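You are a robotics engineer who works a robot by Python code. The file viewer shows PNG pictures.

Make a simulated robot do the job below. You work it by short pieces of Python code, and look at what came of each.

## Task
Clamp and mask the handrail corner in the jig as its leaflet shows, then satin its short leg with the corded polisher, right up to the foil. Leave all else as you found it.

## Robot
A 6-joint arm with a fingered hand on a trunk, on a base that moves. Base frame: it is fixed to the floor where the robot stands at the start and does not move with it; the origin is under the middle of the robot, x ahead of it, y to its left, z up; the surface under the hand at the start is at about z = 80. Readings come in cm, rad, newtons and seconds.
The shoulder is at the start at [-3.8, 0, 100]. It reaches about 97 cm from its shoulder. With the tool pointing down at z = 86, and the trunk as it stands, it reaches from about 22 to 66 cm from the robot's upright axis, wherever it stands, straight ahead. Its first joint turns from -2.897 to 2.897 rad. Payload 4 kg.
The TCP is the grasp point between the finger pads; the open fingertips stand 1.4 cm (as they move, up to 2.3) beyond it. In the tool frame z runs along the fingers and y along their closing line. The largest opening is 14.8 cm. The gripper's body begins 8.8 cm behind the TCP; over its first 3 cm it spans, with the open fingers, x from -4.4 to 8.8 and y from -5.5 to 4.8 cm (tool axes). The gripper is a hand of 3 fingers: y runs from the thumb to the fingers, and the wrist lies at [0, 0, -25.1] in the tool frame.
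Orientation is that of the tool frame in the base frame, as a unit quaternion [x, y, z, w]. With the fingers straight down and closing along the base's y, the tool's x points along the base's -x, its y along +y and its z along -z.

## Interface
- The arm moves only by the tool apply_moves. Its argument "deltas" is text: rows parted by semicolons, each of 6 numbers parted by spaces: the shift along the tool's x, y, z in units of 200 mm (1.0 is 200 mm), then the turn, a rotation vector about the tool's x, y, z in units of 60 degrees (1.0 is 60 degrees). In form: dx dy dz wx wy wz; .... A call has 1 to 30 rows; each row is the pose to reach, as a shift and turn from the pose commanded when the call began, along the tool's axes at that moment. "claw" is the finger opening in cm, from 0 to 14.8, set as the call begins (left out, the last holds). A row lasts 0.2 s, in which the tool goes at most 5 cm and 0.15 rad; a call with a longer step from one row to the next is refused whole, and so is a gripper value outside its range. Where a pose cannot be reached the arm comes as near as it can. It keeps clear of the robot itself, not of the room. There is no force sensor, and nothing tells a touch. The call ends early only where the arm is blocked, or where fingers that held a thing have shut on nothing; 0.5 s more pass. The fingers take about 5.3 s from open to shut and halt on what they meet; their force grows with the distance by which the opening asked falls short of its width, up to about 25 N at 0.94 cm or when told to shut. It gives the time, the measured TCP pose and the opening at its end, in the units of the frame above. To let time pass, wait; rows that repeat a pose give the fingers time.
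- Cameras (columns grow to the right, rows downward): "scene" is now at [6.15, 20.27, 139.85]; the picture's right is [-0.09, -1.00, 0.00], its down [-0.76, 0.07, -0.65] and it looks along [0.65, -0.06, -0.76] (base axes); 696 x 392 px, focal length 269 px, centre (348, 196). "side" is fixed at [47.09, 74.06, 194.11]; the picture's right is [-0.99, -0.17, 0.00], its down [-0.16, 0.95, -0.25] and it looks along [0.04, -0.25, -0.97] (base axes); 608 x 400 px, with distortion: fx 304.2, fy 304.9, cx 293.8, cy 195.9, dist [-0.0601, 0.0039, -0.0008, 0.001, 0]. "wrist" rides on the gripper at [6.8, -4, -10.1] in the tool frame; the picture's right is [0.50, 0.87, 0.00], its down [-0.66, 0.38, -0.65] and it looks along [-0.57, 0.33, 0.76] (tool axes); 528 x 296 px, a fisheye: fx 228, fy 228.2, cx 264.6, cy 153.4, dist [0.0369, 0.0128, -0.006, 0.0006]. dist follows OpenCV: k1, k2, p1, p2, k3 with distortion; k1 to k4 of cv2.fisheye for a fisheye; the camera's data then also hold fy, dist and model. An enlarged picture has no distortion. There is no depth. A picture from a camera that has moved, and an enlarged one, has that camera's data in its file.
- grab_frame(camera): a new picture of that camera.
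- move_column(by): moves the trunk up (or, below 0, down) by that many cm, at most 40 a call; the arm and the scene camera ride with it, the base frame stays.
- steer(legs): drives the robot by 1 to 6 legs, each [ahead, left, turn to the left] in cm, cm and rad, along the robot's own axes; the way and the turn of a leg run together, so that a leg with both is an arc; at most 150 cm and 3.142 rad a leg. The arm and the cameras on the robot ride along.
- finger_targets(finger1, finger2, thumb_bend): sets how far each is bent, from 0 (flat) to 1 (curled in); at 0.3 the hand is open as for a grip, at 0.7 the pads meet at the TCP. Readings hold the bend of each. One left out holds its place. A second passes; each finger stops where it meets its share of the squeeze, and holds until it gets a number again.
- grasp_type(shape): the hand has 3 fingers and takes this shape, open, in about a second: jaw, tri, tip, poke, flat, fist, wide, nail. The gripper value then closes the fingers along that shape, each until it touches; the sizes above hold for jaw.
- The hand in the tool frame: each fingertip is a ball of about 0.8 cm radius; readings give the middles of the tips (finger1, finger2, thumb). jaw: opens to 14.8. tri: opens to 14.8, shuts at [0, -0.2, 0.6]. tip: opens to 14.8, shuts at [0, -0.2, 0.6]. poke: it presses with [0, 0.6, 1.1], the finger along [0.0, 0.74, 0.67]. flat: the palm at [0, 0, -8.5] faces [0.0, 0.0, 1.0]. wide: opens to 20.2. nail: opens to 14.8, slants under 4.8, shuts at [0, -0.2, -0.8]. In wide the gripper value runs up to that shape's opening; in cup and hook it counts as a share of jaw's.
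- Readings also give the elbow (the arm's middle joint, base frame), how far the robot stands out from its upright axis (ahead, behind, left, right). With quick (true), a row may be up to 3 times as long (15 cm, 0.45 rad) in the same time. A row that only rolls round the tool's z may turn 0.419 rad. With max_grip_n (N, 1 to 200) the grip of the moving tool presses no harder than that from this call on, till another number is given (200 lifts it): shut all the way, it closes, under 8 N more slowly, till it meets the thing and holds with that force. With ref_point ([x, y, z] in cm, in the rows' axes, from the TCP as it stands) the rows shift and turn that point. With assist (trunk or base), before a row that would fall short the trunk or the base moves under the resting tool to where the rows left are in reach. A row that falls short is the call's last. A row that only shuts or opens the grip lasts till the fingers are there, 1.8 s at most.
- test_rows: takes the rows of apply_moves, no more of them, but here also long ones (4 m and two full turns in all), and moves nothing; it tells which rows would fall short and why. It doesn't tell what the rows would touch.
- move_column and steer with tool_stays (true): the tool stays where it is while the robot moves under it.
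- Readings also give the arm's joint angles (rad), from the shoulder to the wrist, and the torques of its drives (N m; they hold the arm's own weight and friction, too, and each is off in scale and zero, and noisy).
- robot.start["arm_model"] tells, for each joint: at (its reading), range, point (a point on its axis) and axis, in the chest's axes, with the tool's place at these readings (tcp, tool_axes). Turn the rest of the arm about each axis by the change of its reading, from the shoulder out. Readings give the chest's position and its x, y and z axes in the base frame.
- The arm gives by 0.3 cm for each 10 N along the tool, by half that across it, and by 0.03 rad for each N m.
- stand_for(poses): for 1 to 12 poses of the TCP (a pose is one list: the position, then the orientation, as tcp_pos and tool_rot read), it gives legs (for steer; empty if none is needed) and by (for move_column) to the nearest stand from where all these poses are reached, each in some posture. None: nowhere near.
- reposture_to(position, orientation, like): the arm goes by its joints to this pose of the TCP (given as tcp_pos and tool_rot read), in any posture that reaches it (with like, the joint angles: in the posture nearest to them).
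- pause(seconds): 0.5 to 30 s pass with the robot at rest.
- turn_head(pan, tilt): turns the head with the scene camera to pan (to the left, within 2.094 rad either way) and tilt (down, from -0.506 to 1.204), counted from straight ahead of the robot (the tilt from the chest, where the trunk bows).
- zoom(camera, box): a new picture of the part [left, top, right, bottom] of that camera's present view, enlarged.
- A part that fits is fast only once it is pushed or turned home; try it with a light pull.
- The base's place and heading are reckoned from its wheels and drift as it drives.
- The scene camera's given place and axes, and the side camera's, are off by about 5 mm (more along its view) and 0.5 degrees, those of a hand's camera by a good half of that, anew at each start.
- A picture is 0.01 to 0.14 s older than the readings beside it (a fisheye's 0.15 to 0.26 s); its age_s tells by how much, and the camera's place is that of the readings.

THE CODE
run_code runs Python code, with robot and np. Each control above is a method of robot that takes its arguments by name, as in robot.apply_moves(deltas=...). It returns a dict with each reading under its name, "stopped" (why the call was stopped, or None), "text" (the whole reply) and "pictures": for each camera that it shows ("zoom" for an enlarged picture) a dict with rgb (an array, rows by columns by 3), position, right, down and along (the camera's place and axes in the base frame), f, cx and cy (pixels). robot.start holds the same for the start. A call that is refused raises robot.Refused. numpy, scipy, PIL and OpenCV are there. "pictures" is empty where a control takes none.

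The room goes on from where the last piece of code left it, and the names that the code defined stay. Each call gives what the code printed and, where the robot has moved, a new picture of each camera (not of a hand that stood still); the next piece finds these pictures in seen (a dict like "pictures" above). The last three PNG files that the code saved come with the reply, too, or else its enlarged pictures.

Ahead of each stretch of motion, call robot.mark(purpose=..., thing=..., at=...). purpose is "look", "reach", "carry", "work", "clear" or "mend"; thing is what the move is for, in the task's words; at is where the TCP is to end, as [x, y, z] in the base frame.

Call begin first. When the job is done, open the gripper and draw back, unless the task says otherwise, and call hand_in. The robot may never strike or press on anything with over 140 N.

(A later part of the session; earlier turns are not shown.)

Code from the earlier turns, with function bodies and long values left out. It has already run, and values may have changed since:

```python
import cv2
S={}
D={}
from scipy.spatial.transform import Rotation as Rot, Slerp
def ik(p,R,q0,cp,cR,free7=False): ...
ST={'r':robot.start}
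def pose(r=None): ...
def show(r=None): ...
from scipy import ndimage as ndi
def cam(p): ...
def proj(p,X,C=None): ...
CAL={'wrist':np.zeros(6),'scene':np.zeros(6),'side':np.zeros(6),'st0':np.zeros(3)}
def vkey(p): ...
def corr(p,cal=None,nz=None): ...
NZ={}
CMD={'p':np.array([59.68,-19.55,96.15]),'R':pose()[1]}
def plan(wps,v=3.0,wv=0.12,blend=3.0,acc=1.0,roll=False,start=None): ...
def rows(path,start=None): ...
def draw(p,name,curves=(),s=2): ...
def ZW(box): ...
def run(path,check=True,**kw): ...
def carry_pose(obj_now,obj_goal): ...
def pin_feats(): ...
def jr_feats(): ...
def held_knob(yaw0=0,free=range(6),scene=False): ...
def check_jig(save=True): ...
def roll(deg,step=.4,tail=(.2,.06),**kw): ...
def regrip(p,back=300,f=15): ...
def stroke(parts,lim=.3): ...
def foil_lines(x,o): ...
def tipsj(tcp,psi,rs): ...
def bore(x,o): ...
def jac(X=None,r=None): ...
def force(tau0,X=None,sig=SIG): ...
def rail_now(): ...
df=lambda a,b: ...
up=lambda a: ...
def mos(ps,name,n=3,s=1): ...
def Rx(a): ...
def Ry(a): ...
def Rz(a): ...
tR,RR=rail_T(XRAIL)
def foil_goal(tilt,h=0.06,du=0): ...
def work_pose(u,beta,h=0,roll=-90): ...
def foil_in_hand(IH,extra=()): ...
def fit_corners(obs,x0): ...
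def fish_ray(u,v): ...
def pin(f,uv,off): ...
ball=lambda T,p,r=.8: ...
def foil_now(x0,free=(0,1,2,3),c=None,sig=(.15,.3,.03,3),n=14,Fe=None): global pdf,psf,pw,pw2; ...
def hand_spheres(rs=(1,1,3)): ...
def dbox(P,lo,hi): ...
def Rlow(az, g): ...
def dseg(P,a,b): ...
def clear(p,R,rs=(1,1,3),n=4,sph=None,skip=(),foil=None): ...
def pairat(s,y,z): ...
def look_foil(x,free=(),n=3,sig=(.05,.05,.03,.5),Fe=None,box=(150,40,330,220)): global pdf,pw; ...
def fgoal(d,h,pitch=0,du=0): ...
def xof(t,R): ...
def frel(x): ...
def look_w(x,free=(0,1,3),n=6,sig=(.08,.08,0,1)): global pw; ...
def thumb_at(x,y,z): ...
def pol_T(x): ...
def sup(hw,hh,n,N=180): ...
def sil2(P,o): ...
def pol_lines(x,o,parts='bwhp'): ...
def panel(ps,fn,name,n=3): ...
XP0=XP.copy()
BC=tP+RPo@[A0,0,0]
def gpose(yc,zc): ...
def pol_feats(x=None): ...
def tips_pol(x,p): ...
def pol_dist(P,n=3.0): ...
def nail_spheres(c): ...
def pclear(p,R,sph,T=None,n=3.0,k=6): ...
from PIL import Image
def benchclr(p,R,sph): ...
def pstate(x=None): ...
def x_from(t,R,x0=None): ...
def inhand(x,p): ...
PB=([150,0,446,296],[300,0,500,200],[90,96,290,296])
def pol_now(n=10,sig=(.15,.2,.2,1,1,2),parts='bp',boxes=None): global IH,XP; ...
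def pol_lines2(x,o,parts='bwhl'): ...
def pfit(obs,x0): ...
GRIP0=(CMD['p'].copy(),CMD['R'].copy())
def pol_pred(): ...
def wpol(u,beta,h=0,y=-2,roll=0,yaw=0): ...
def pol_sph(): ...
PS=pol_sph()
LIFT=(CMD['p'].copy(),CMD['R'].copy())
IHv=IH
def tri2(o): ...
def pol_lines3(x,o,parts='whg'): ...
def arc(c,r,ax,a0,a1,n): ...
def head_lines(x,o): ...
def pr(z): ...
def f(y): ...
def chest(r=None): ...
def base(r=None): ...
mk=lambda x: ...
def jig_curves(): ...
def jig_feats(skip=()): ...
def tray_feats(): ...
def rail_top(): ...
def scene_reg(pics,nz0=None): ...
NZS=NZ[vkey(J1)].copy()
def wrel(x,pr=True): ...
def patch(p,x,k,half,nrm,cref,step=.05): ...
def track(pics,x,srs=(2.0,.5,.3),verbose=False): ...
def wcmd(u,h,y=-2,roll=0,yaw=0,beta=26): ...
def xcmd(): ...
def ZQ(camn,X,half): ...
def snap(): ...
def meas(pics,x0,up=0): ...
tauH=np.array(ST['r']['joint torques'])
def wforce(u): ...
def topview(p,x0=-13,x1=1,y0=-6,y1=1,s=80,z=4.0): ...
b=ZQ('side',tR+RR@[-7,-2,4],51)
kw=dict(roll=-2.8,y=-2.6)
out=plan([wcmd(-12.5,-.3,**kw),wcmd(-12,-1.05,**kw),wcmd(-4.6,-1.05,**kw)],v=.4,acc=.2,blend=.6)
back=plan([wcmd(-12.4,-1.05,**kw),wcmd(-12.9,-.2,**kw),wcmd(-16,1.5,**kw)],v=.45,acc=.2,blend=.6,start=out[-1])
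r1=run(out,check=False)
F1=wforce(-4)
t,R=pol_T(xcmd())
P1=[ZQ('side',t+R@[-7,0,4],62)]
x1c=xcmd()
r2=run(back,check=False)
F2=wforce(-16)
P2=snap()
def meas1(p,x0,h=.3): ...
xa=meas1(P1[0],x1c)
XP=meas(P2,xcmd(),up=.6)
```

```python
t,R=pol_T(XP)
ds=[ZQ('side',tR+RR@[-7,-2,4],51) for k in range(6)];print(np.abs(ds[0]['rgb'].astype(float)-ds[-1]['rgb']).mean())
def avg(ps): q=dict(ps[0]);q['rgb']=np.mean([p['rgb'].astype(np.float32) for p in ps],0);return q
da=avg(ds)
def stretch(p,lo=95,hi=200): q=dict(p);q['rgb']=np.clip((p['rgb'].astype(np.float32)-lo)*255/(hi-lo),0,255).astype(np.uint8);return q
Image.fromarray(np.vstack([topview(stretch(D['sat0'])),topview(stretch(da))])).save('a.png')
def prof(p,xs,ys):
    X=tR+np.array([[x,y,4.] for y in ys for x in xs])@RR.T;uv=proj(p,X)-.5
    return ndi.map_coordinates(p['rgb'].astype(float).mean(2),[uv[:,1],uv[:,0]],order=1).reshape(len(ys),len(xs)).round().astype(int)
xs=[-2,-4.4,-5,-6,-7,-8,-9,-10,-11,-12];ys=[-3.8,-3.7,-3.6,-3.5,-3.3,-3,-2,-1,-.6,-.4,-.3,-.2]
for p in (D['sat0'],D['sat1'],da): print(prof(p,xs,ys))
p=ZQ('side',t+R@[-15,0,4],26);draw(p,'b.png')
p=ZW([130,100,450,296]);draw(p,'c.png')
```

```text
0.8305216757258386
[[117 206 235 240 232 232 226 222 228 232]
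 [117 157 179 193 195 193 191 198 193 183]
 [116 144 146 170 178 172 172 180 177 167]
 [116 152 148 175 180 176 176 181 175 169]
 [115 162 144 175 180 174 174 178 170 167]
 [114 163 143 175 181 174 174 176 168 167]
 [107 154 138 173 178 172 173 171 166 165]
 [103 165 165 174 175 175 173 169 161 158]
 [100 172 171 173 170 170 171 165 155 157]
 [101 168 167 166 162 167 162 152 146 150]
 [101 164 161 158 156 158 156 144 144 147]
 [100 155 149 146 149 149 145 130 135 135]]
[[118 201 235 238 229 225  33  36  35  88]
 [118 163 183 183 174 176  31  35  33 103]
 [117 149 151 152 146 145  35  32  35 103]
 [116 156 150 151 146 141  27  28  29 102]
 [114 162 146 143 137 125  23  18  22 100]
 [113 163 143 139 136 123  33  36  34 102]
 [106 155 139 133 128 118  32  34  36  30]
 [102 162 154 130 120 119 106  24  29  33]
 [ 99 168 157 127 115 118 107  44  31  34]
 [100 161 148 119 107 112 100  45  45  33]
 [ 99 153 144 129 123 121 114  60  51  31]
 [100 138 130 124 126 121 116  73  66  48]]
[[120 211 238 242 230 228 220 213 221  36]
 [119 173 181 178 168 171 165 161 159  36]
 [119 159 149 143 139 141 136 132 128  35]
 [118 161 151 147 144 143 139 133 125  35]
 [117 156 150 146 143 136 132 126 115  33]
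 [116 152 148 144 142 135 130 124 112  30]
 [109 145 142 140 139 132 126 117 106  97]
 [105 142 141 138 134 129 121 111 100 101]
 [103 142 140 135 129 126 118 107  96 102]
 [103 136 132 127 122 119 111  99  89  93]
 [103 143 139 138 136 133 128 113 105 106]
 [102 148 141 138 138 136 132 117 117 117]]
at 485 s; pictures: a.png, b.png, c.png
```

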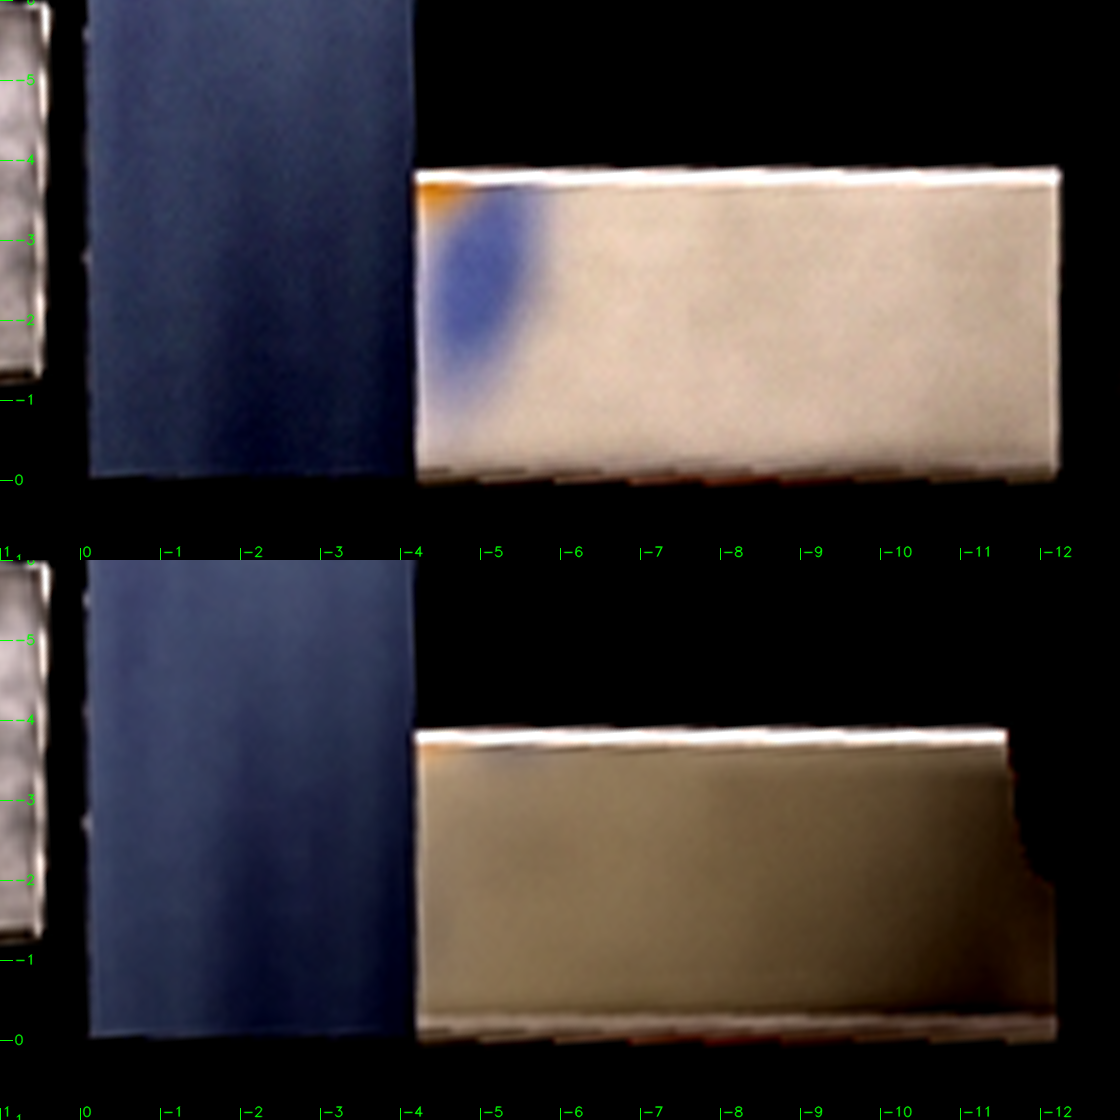

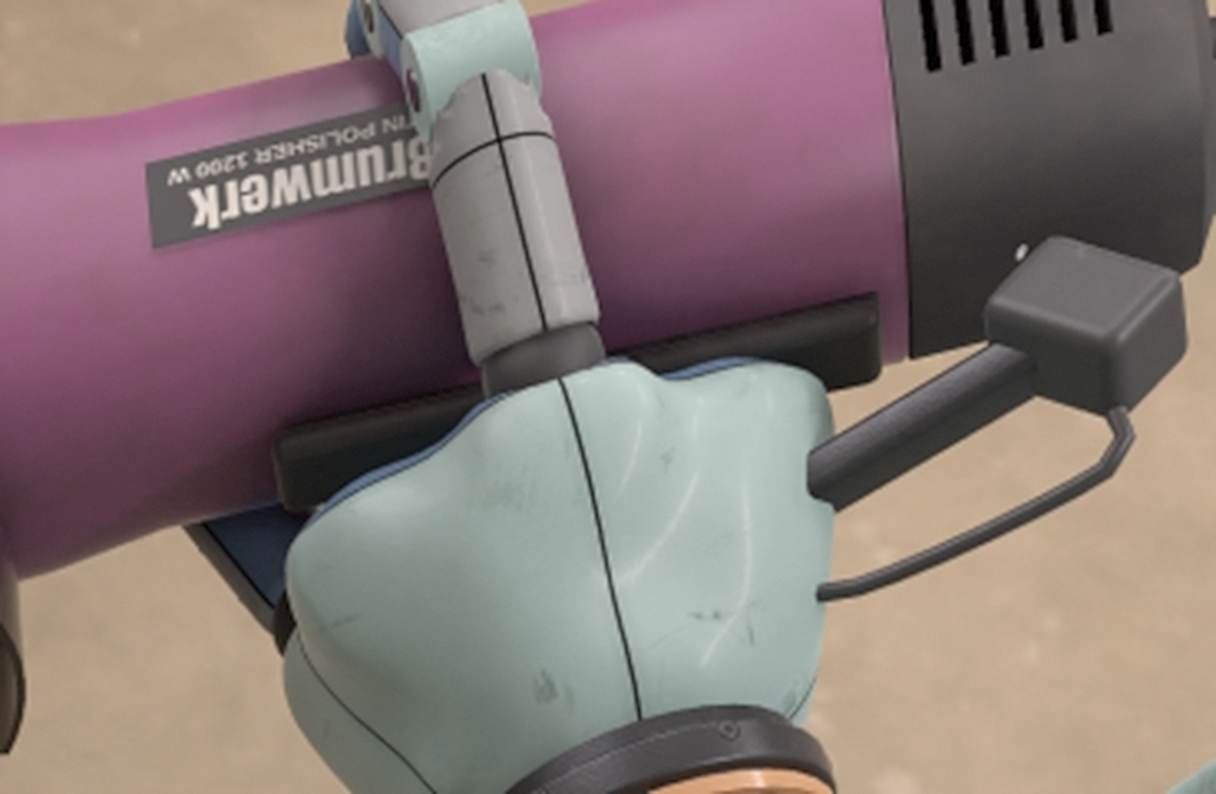

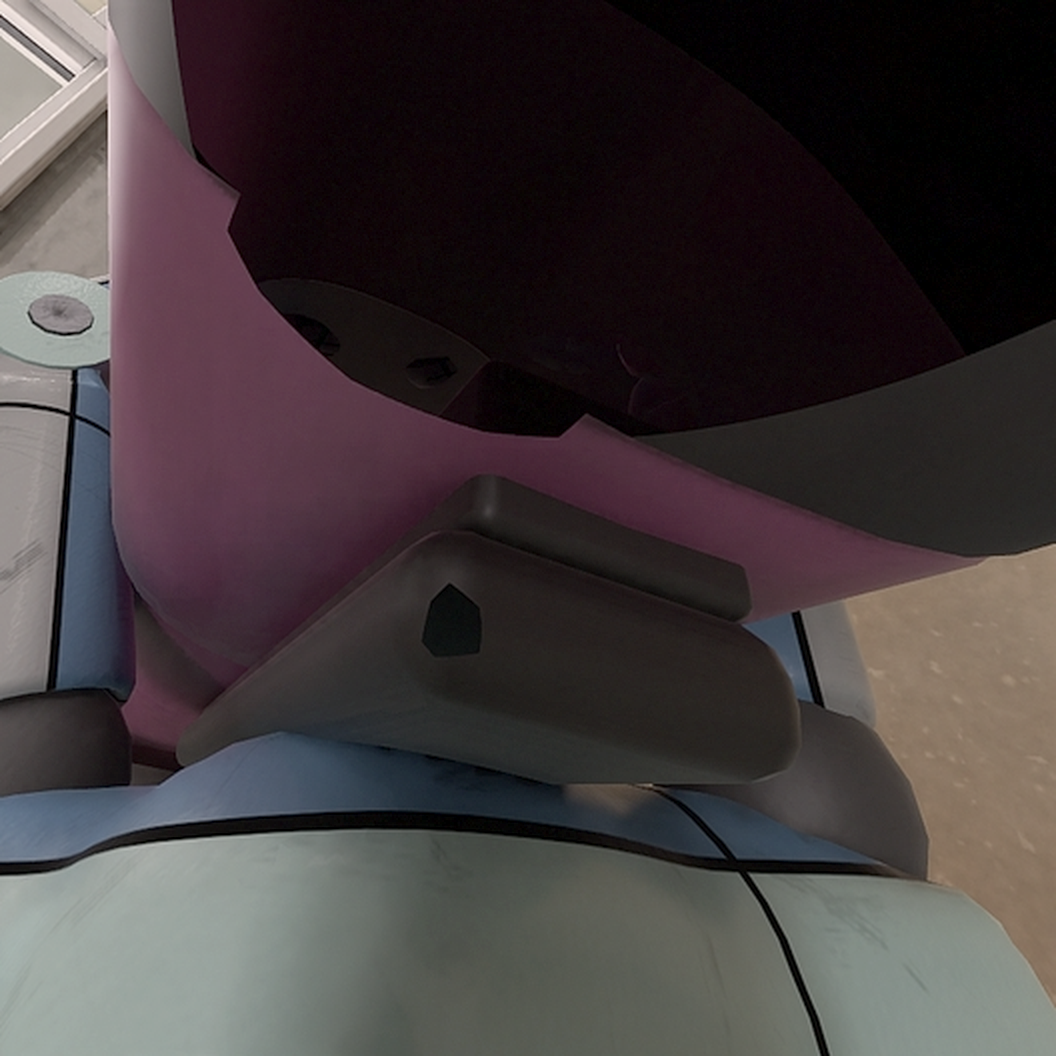

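```python
t,R=pol_T(XP);HOV=(CMD['p'].copy(),CMD['R'].copy());XHOV=XP.copy()
R2=R@Rx(65);pu,Ru=carry_pose((t,R),(t+[0,0,2.5],R2))
path=plan([(pu,Ru)],v=1.5,wv=.09,acc=.35);cp1,cR1=chest();q=np.array(ST['r']['joint angles'])
for p_,R_ in path[::3]+[path[-1]]:
    q,e=ik(p_,R_,q,cp1,cR1);Q=R_@CMD['R'].T;print(p_.round(1),q,round(e,3),clear(p_+Q@(t-CMD['p']),Q@R,sph=PS,n=2))
robot.mark(purpose='mend',thing='corded polisher',at=pu.round(1).tolist())
run(path);show()
p=ZW([130,100,450,296]);draw(p,'a.png')
a=ZQ('side',t+R@[-7,-3,0],62);b=ZQ('side',t+R@[-7,-3,0],62);print(np.abs(a['rgb'].astype(float)-b['rgb']).mean());draw(b,'b.png')
```

```text
[20.8 -5.6 96.9] [ 0.16  0.33  0.    2.41 -2.08  1.41 -0.47] 0.0 [(3.17, 'short', 'wheel'), (5.55, 'pinL2', 'wheel')]
[20.6 -5.2 96.8] [ 0.14  0.24  0.    2.37 -1.94  1.24 -0.58] 0.0 [(4.26, 'short', 'wheel'), (6.55, 'pinL2', 'wheel')]
[20.1 -4.5 96.6] [ 0.15  0.12  0.    2.28 -1.64  1.01 -0.85] 0.0 [(6.31, 'short', 'wheel'), (8.1, 'pinL2', 'wheel')]
[19.6 -3.8 96.3] [ 0.2   0.07  0.    2.16 -1.24  0.88 -1.2 ] 0.0 [(6.9, 'short', 'pbody'), (9.9, 'pinL2', 'wheel')]
[19.1 -3.1 96.1] [ 0.29  0.06  0.    2.02 -0.81  0.87 -1.59] 0.0 [(7.37, 'short', 'pbody'), (10.48, 'plate', 'pbody')]
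[18.9 -2.7 96. ] [ 0.34  0.08  0.    1.94 -0.58  0.92 -1.78] 0.0 [(7.56, 'short', 'pbody'), (10.6, 'plate', 'pbody')]
[18.8 -2.7 96. ] [ 0.35  0.08  0.    1.94 -0.57  0.92 -1.8 ] 0.0 [(7.57, 'short', 'pbody'), (10.6, 'plate', 'pbody')]
t 489.2 tcp [18.64 -2.85 95.89] yaw 15.37 zax [-0.0958, -0.4811, -0.8714] w 0.7 stopped None
  q [0.358, 0.086, 0.0, 1.929, -0.552, 0.934, -1.806] tau [3.22, -27.42, -0.57, -14.62, -1.84, -0.62, 0.97] 
  bend [0.75, 0.72, 0.6] tips [[0.62, 0.38, -0.87], [-0.57, 1.84, -0.74], [0.03, -1.68, -0.41]] chest [-23.59, 23.2, 100.66]
3.1979525719209865
at 492 s; pictures: scene, wrist, side, a.png, b.png
```

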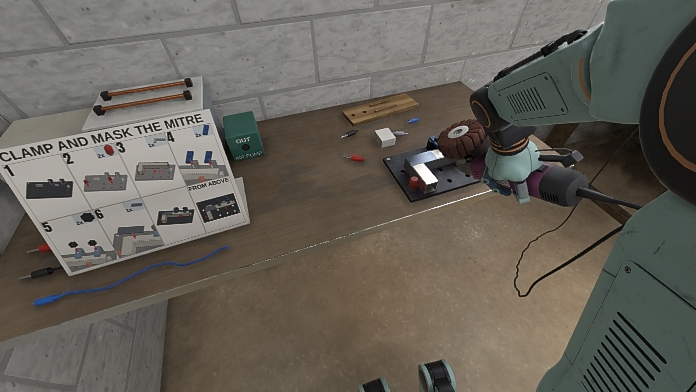

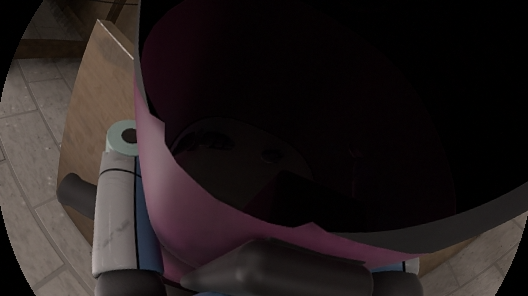

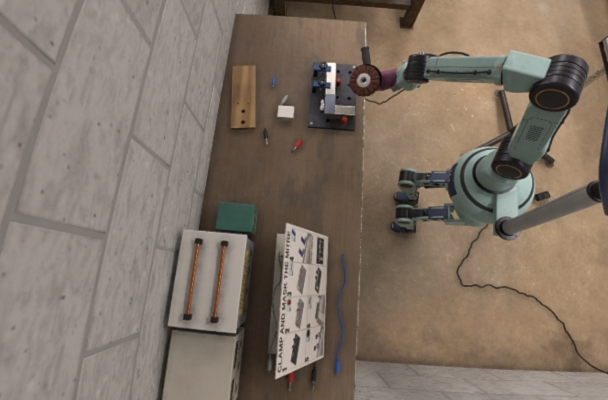

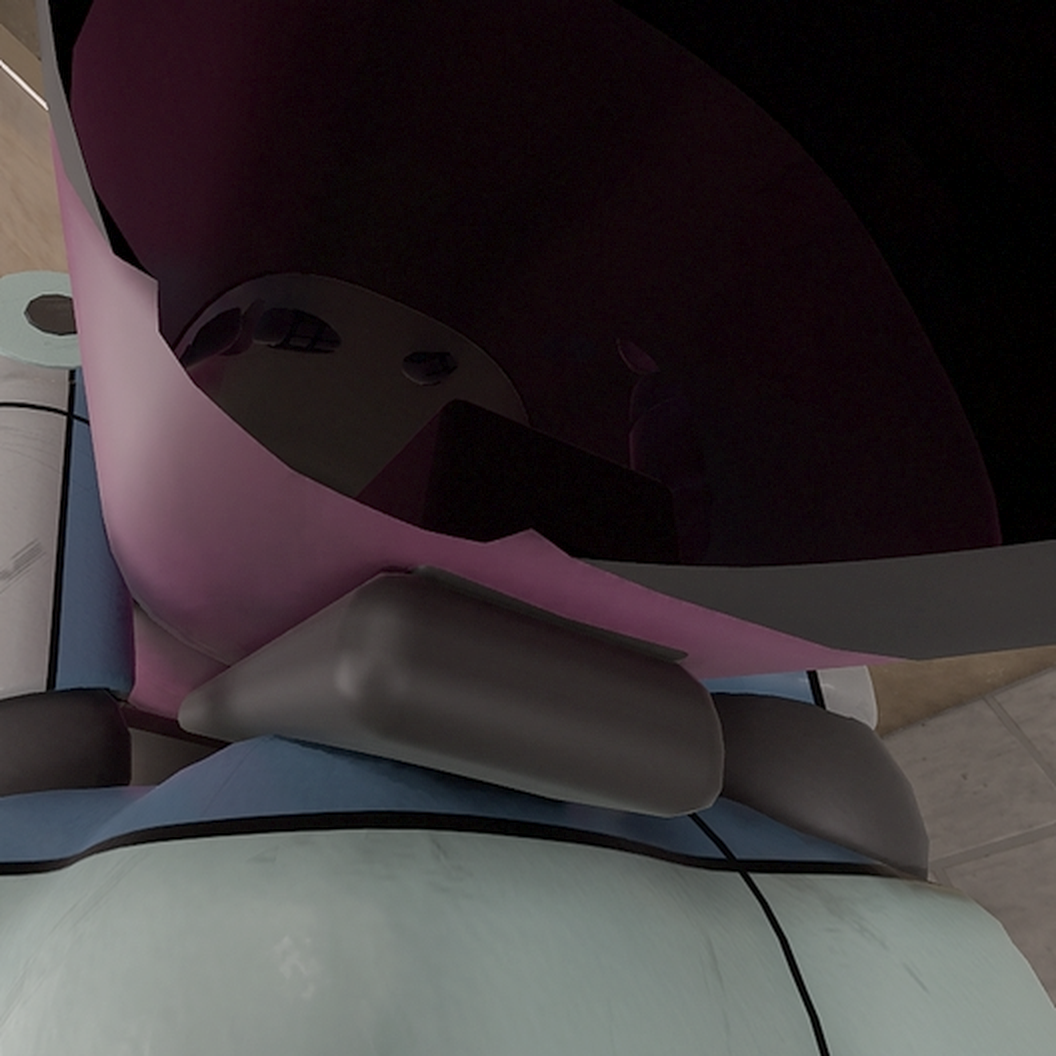

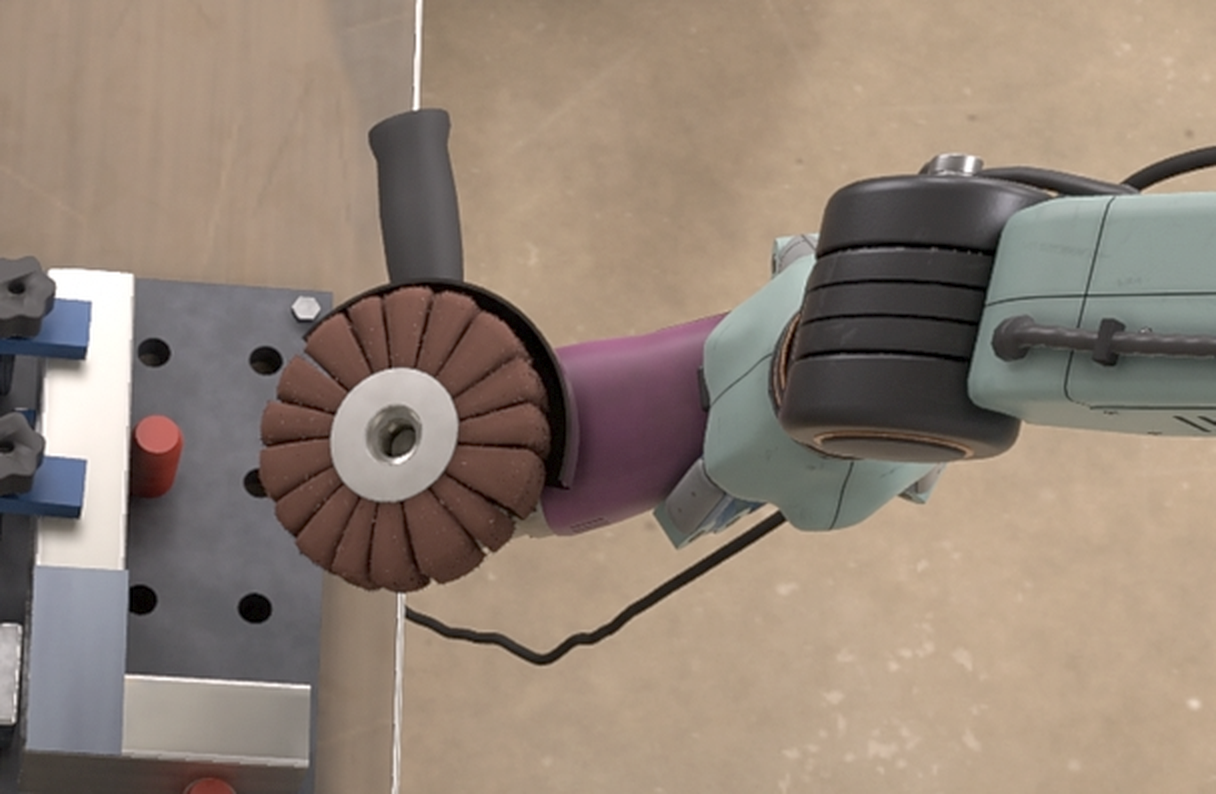

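```python
D['sat3']=ZQ('side',tR+RR@[-7,-2,4],51);S['sat3']=ZQ('scene',tR+RR@[-7,-2,4],58);s2=ZQ('scene',tR+RR@[-8,-2,4],20)
CPose=dict(x=pol_T(XHOV),cmd=HOV)
robot.mark(purpose='work',thing="handrail corner's short leg",at=wcmd(-13,2.6,roll=0,yaw=1,beta=22)[0].round(1).tolist())
path=plan([wcmd(-13,2.6,roll=0,yaw=1,beta=22)],v=1.5,wv=.09,acc=.35);run(path);show();print(pose()[0]-CMD['p'],Rot.from_matrix(pose()[1]@CMD['R'].T).as_rotvec().round(4).tolist())
tauH=np.array(ST['r']['joint torques'])
P0=snap();pw_=ZW([130,100,450,296]);XP=meas(P0,xcmd())
scene_reg([S['sat3']],NZS.copy());s2['C']=corr(s2,CAL,NZ[vkey(S['sat3'])])
Image.fromarray(np.vstack([topview(stretch(D['sat3'],70,200)),topview(s2)])).save('a.png');draw(pw_,'b.png');draw(P0[0],'c.png',mk(XP))
```

```text
t 499.4 tcp [22.67 -5.88 97.36] yaw -245.59 zax [0.3084, -0.9506, 0.0342] w 0.76 stopped None
  q [0.143, 0.393, 0.0, 2.311, -2.019, 1.473, -0.497] tau [3.43, -29.0, -0.47, -9.54, -1.0, 5.59, 1.84] 
  bend [0.75, 0.71, 0.6] tips [[0.62, 0.38, -0.87], [-0.58, 1.98, -0.81], [0.01, -1.67, -0.59]] chest [-23.58, 23.2, 100.66]
[-0.22 -0.31  0.13] [-0.0221, -0.0092, -0.0081]
track 7 res 0.89
  reg (267, 0.9325842696629213)
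wheel {'u': -12.86, 'y': -2.61, 'h': 2.08, 'roll': -2.51, 'yaw': -0.46, 'beta': 22.61}
at 501 s; pictures: scene, wrist, side, a.png, b.png, c.png
```

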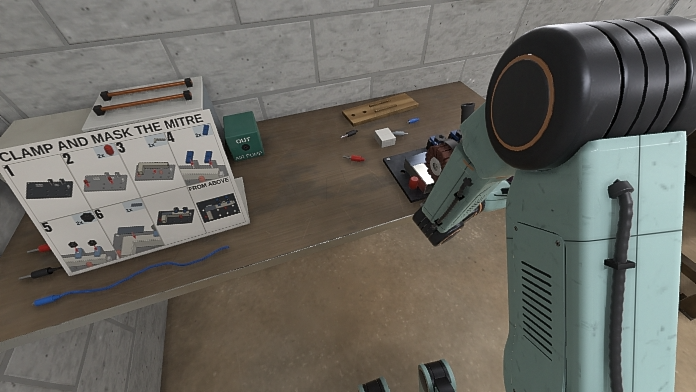

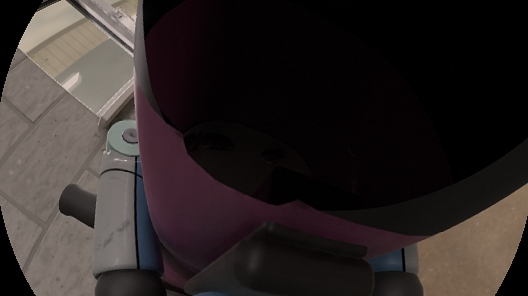

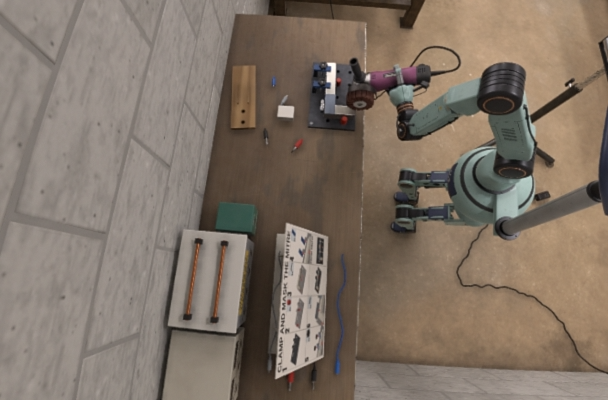

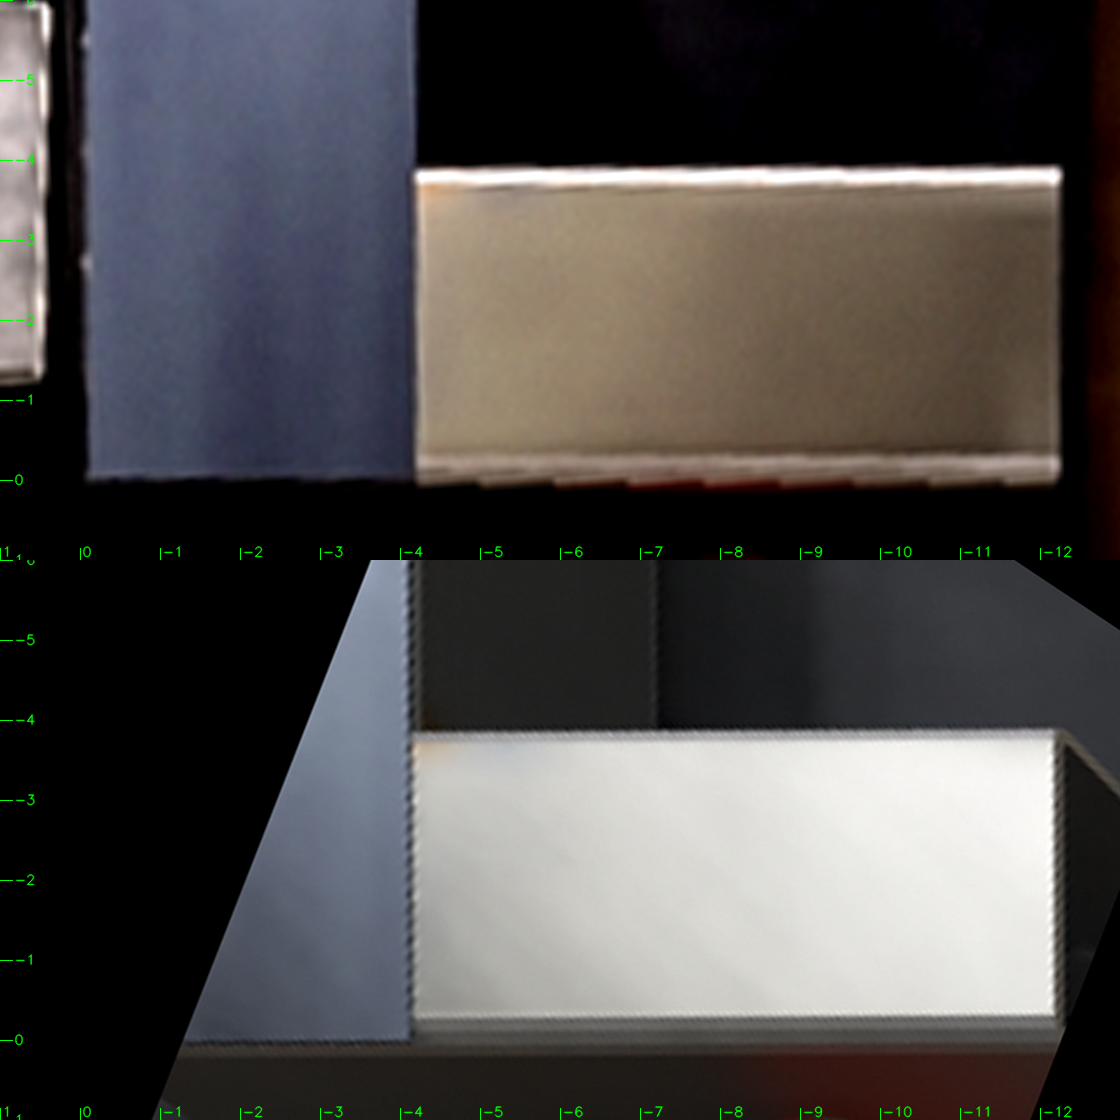

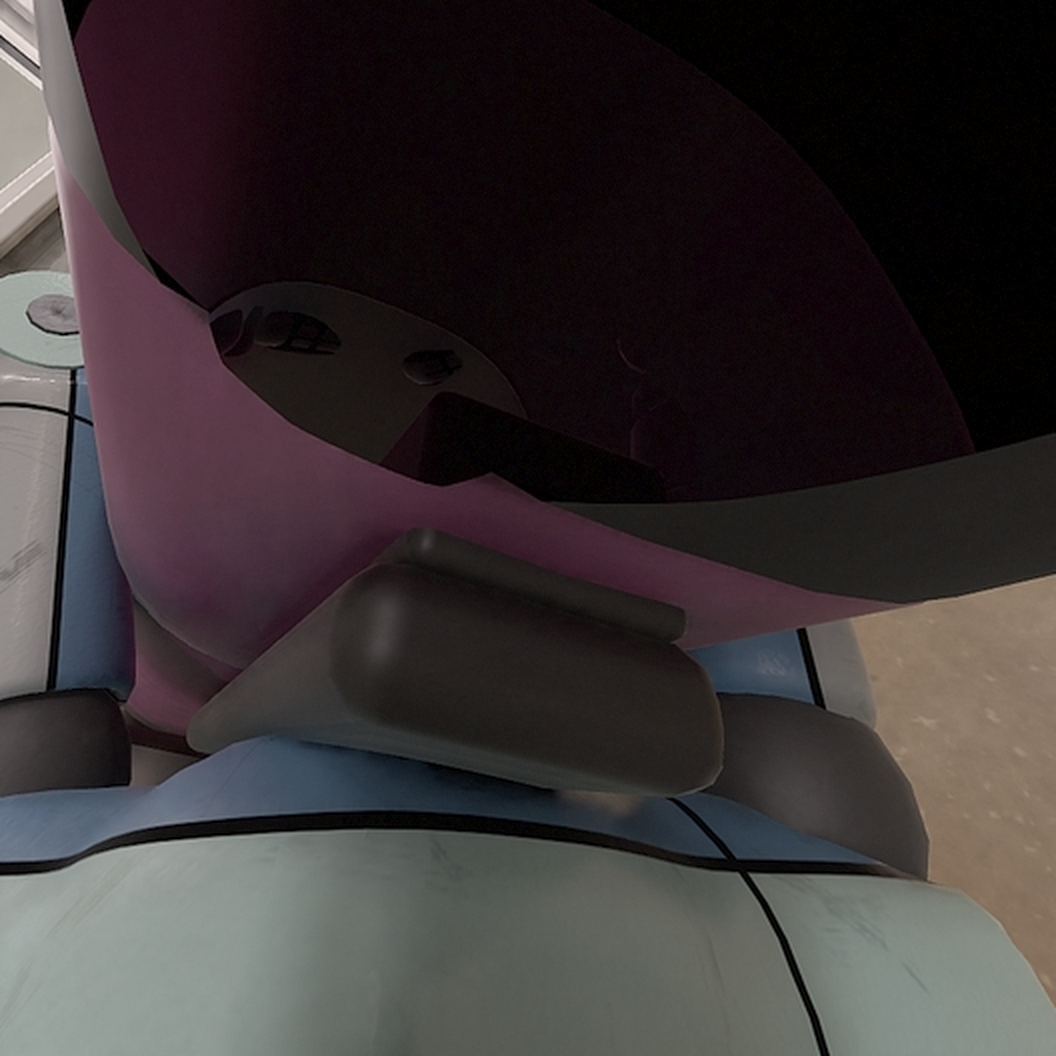

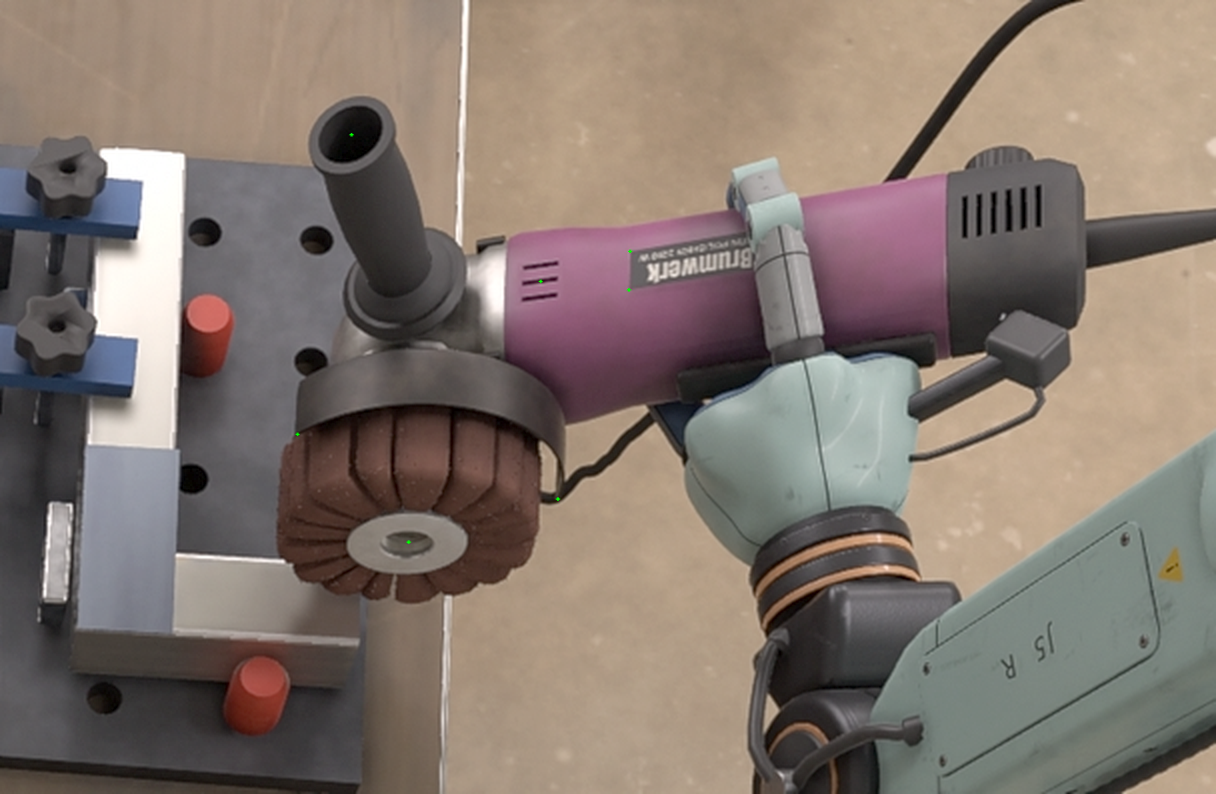

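```python
def spinning():
    t,R=pol_T(xcmd());a=ZQ('side',t+R@[0,0,7],20);b=ZQ('side',t+R@[0,0,7],20);d=np.abs(a['rgb'].astype(float)-b['rgb']).mean();print('spin diff',round(d,2));return d>2
CPose=dict(x=pol_T(XP),cmd=(CMD['p'].copy(),CMD['R'].copy()))
spinning()
p=ZW([130,100,450,296]);Image.fromarray(np.hstack([pw_['rgb'],p['rgb']])).save('a.png')
print(clear(*wpol(-3.7,19,.3,y=-2.7),sph=PS,n=5),clear(*wcmd(-4.2,-.8,y=-2.7,roll=-2.5,beta=22.6),sph=nail_spheres(4.78),n=3))
```

```text
spin diff 4.54
[(0.3, 'long', 'wheel'), (0.3, 'short', 'wheel'), (1.08, 'knob1', 'pbody'), (1.63, 'bar1', 'pbody'), (2.25, 'pinL2', 'wheel')] [(4.93, 'short', 'f22'), (7.48, 'plate', 'f21'), (8.56, 'long', 'f21')]
at 504 s; pictures: a.png
```

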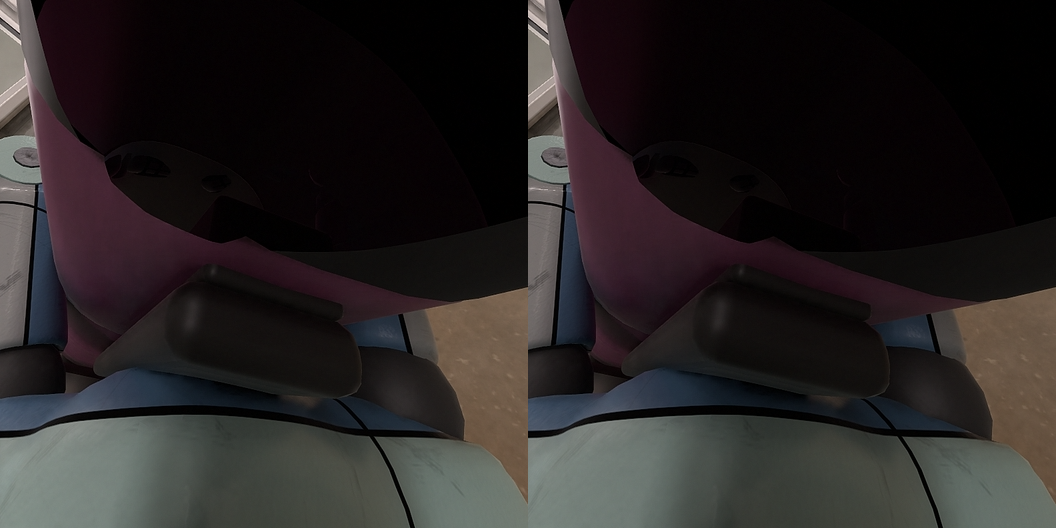

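```python
kw=dict(roll=-1.8,y=-2.8,beta=22.6,yaw=-.5)
down=plan([wcmd(-12.5,.3,**kw)],v=.6,acc=.3)
out=down[:-1]+plan([wcmd(-12.4,-.85,**kw),wcmd(-4.4,-.85,**kw)],v=.38,acc=.25,blend=.2,start=down[-1])
back=plan([wcmd(-12.5,-.85,**kw),wcmd(-12.6,.5,**kw),wcmd(-14,2.5,**kw)],v=.43,acc=.2,blend=.3,start=out[-1])
print(len(out),len(back),robot.test_rows(deltas=rows((out+back)[::3]))['text'][:40])
robot.mark(purpose='work',thing="handrail corner's short leg",at=back[-1][0].round(1).tolist())
r1=run(out,check=False);F1=wforce(-4);t,R=pol_T(xcmd());P1=[ZQ('side',t+R@[-7,0,4],62)];x1c=xcmd()
r2=run(back,check=False);F2=wforce(-14);spinning();P2=snap();D['sat4']=ZQ('side',tR+RR@[-7,-2,4],51);p=ZW([130,100,450,296]);spinning()
show(r1);print('F',F1);xa=meas1(P1[0],x1c)
show(r2);print('F',F2);XP=meas(P2,xcmd(),up=.4)
draw(P1[0],'a.png',mk(xa));draw(p,'b.png');Image.fromarray(np.vstack([topview(stretch(D['sat3'],70,200)),topview(stretch(D['sat4'],70,200))])).save('c.png')
```

```text
31 30 every row is in reach
fingertips at the 
spin diff 6.22
spin diff 5.45
t 513.9 tcp [31.07 -5.32 94.07] yaw -251.86 zax [0.305, -0.9524, 0.002] w 0.8 stopped None
  q [0.101, 0.55, 0.0, 2.025, -1.955, 1.408, -0.616] tau [2.42, -30.36, -0.54, -8.67, -1.22, 4.1, 0.64] 
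  bend [0.76, 0.72, 0.6] tips [[0.42, 0.48, -0.99], [-0.61, 1.66, -0.84], [0.01, -1.63, -0.73]] chest [-23.6, 23.22, 100.66]
F [ 1.3  2.  -7.5]
track 5 res 0.05
wheel {'u': -4.08, 'y': -2.09, 'h': 0.3, 'roll': 2.85, 'yaw': 1.14, 'beta': 19.45}
t 521.0 tcp [21.58 -6.35 97.48] yaw -252.37 zax [0.3038, -0.9528, -0.0003] w 0.8 stopped None
  q [0.159, 0.351, 0.0, 2.342, -2.019, 1.429, -0.511] tau [3.26, -28.85, -0.5, -9.45, -0.87, 5.29, 1.86] 
  bend [0.76, 0.72, 0.6] tips [[0.41, 0.37, -1.04], [-0.54, 1.8, -0.86], [0.01, -1.63, -0.73]] chest [-23.59, 23.2, 100.66]
F [ 0.2  0.2 -1. ]
track 7 res 0.62
  reg (254, 0.9330708661417323)
wheel {'u': -13.84, 'y': -2.05, 'h': 3.05, 'roll': 1.93, 'yaw': 1.2, 'beta': 21.96}
at 526 s; pictures: scene, wrist, side, a.png, b.png, c.png
```

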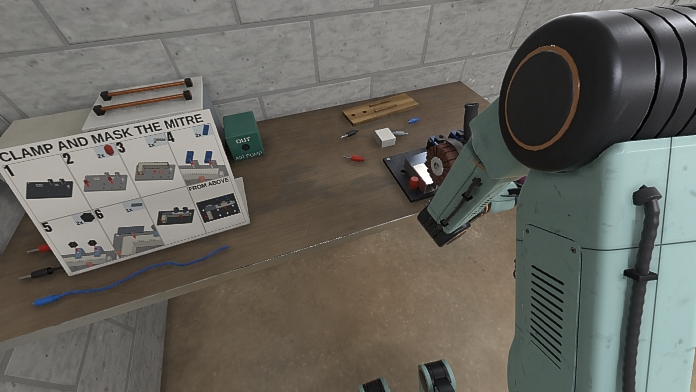

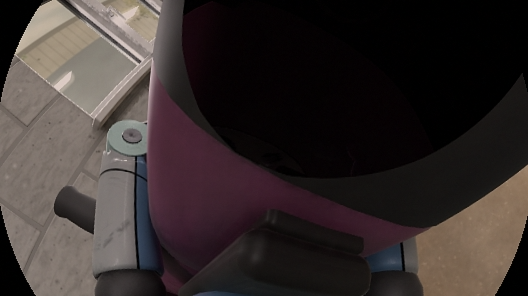

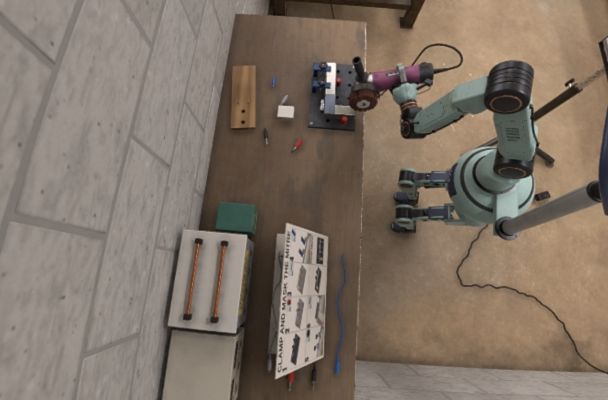

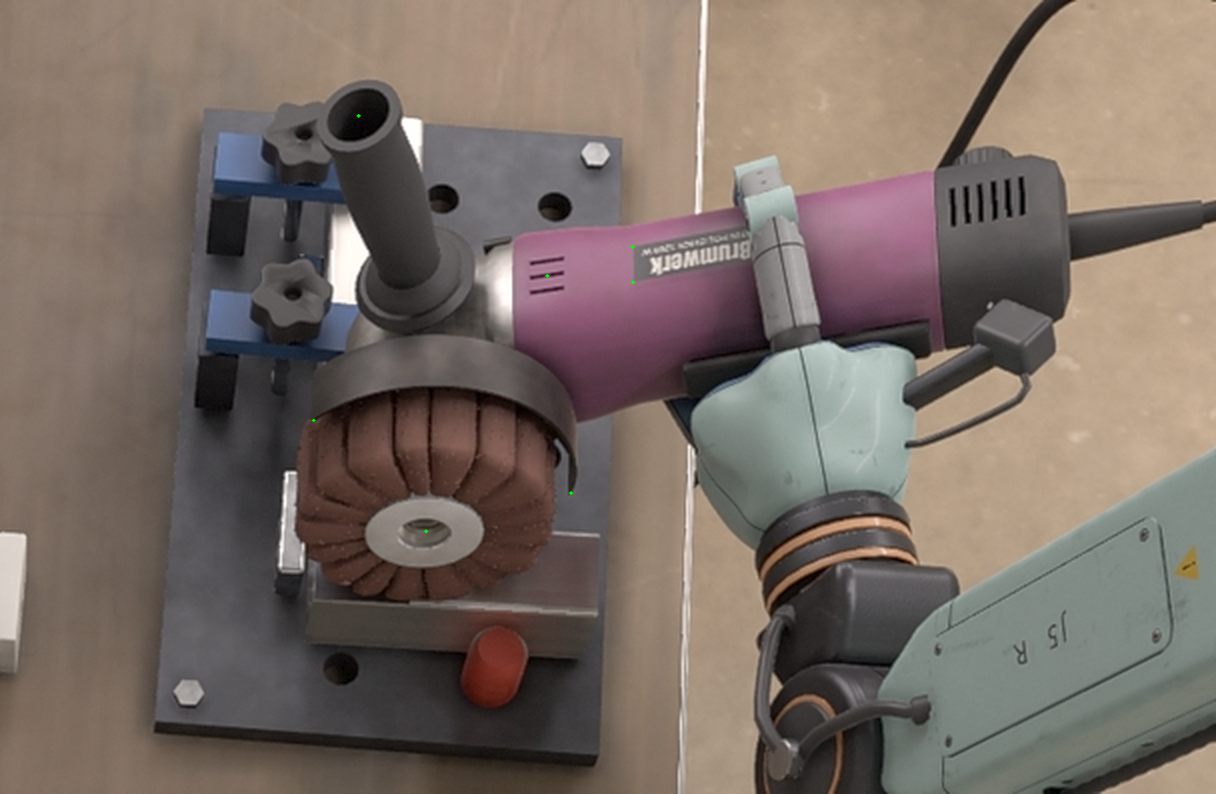

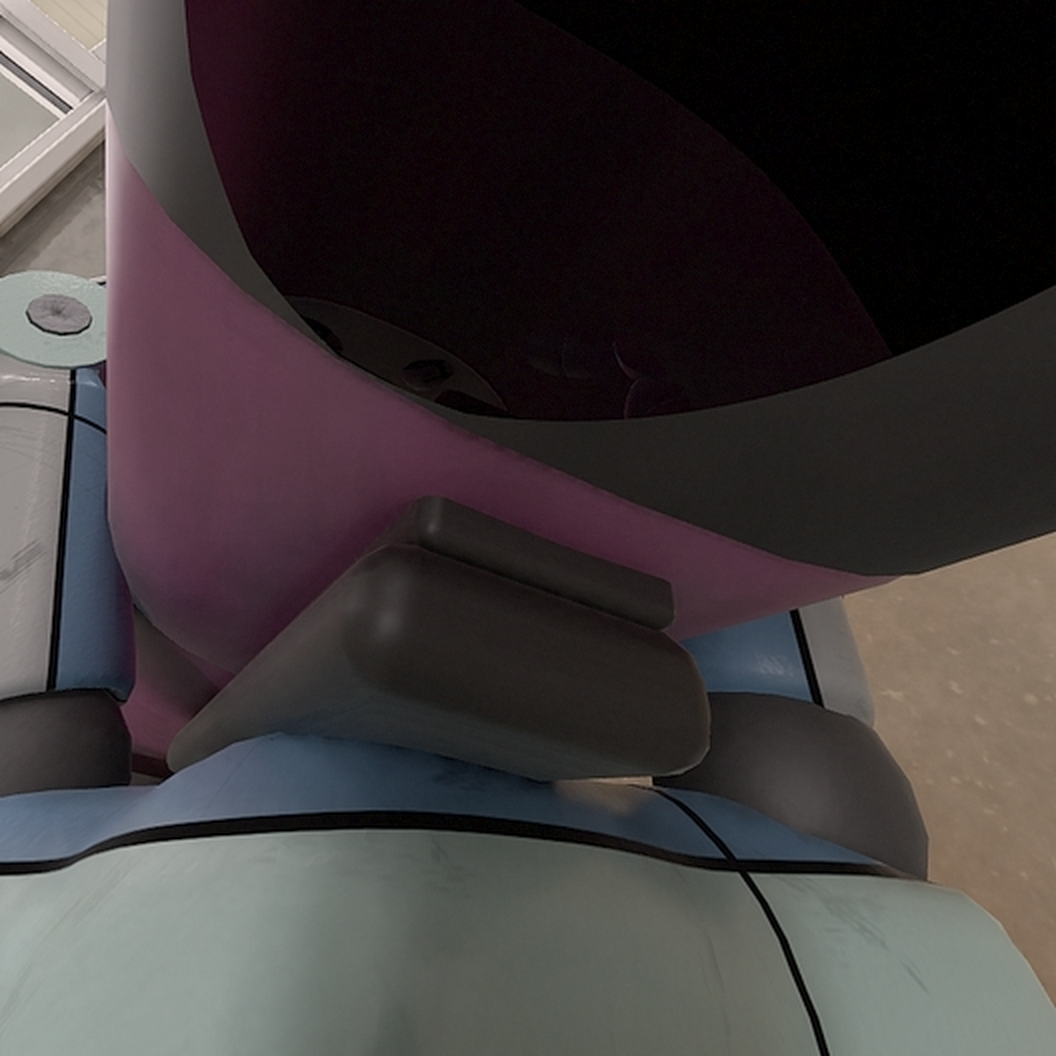

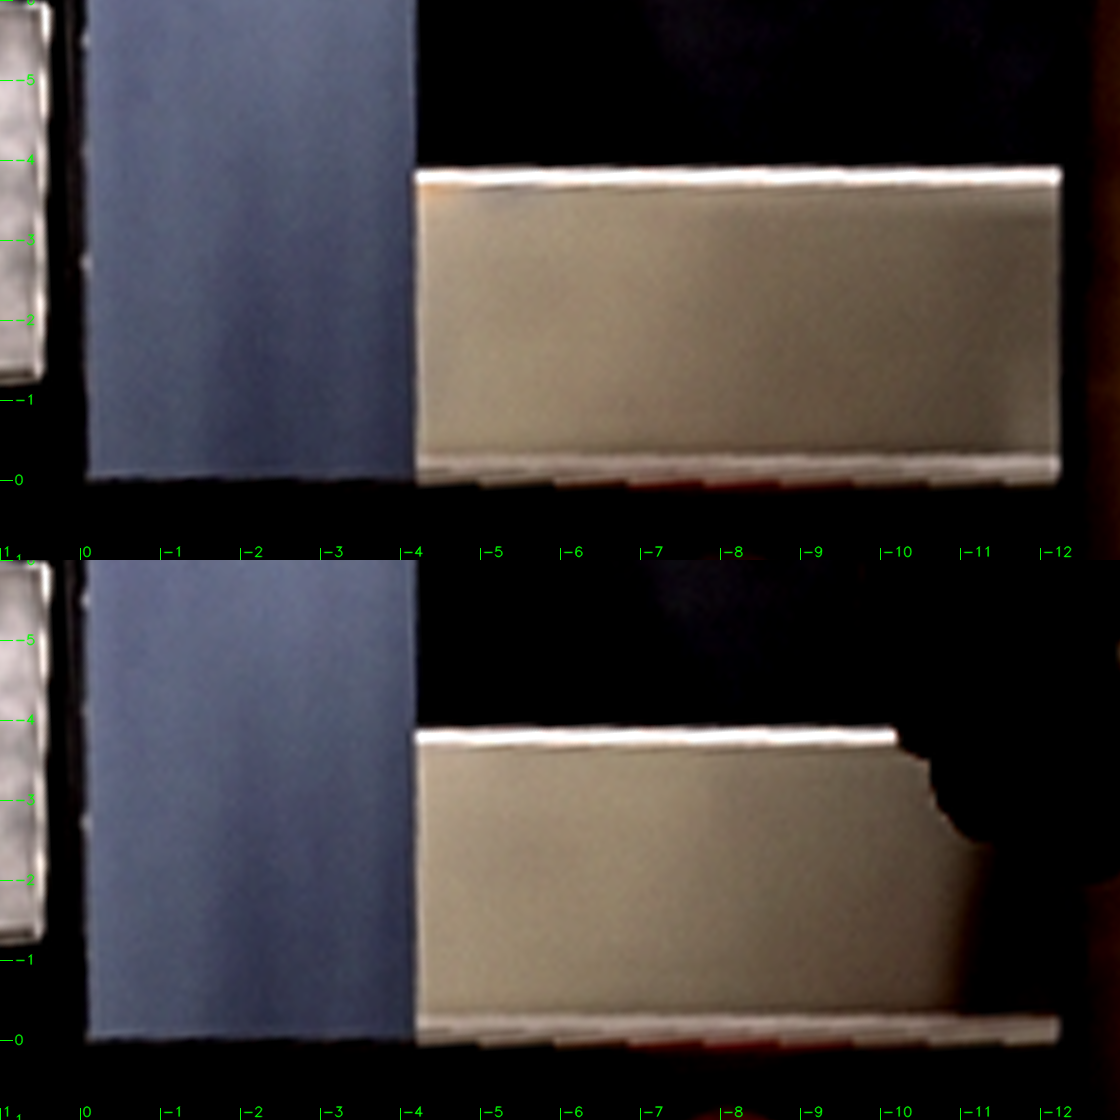

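```python
s2=ZQ('scene',tR+RR@[-8,-2,4],20);s2['C']=corr(s2,CAL,NZ[vkey(P2[1])])
Image.fromarray(np.vstack([topview(stretch(P1[0],40,140)),topview(stretch(s2,120,255))])).save('a.png')
w=ZW(PB[0]);t,R=pol_T(XP);dw=NZ[vkey(P2[1])];print(dw.round(4).tolist())
xx=XP.copy();xx[:3]-=[-.15,.3,0];IH=inhand(xx,w);print('IHv');print(IHv[0]+IHv[1]@[-11.3,0,0],IHv[1].T)
print(GRIP0,LIFT,XP0[:6],BC)
```

```text
[-0.1569, 0.3318, 0.1421, 0.0029, 0.0006, -0.0003]
BC in tool [-2.84 -0.74 -4.26] paddle front [-3.98 -1.02 -8.17] paddle a=-15 [ 0.16 -1.4  -8.82] a [-0.984, 0.089, 0.153] s [-0.16, -0.081, -0.984]
IHv
[-1.26 -1.17 -3.76] [[-0.94  0.02  0.34]
 [-0.04  0.98 -0.17]
 [-0.33 -0.17 -0.93]]
(array([ 61.51, -22.62,  83.28]), array([[-0.99, -0.11, -0.04],
       [-0.11,  0.99, -0.  ],
       [ 0.04,  0.  , -1.  ]])) (array([ 61.51, -22.62,  87.28]), array([[-0.99, -0.11, -0.04],
       [-0.11,  0.99, -0.  ],
       [ 0.04,  0.  , -1.  ]])) [ 72.73 -22.5   83.29   6.14   2.48   4.36] [ 61.51 -23.7   83.78]
at 528 s; pictures: a.png
```

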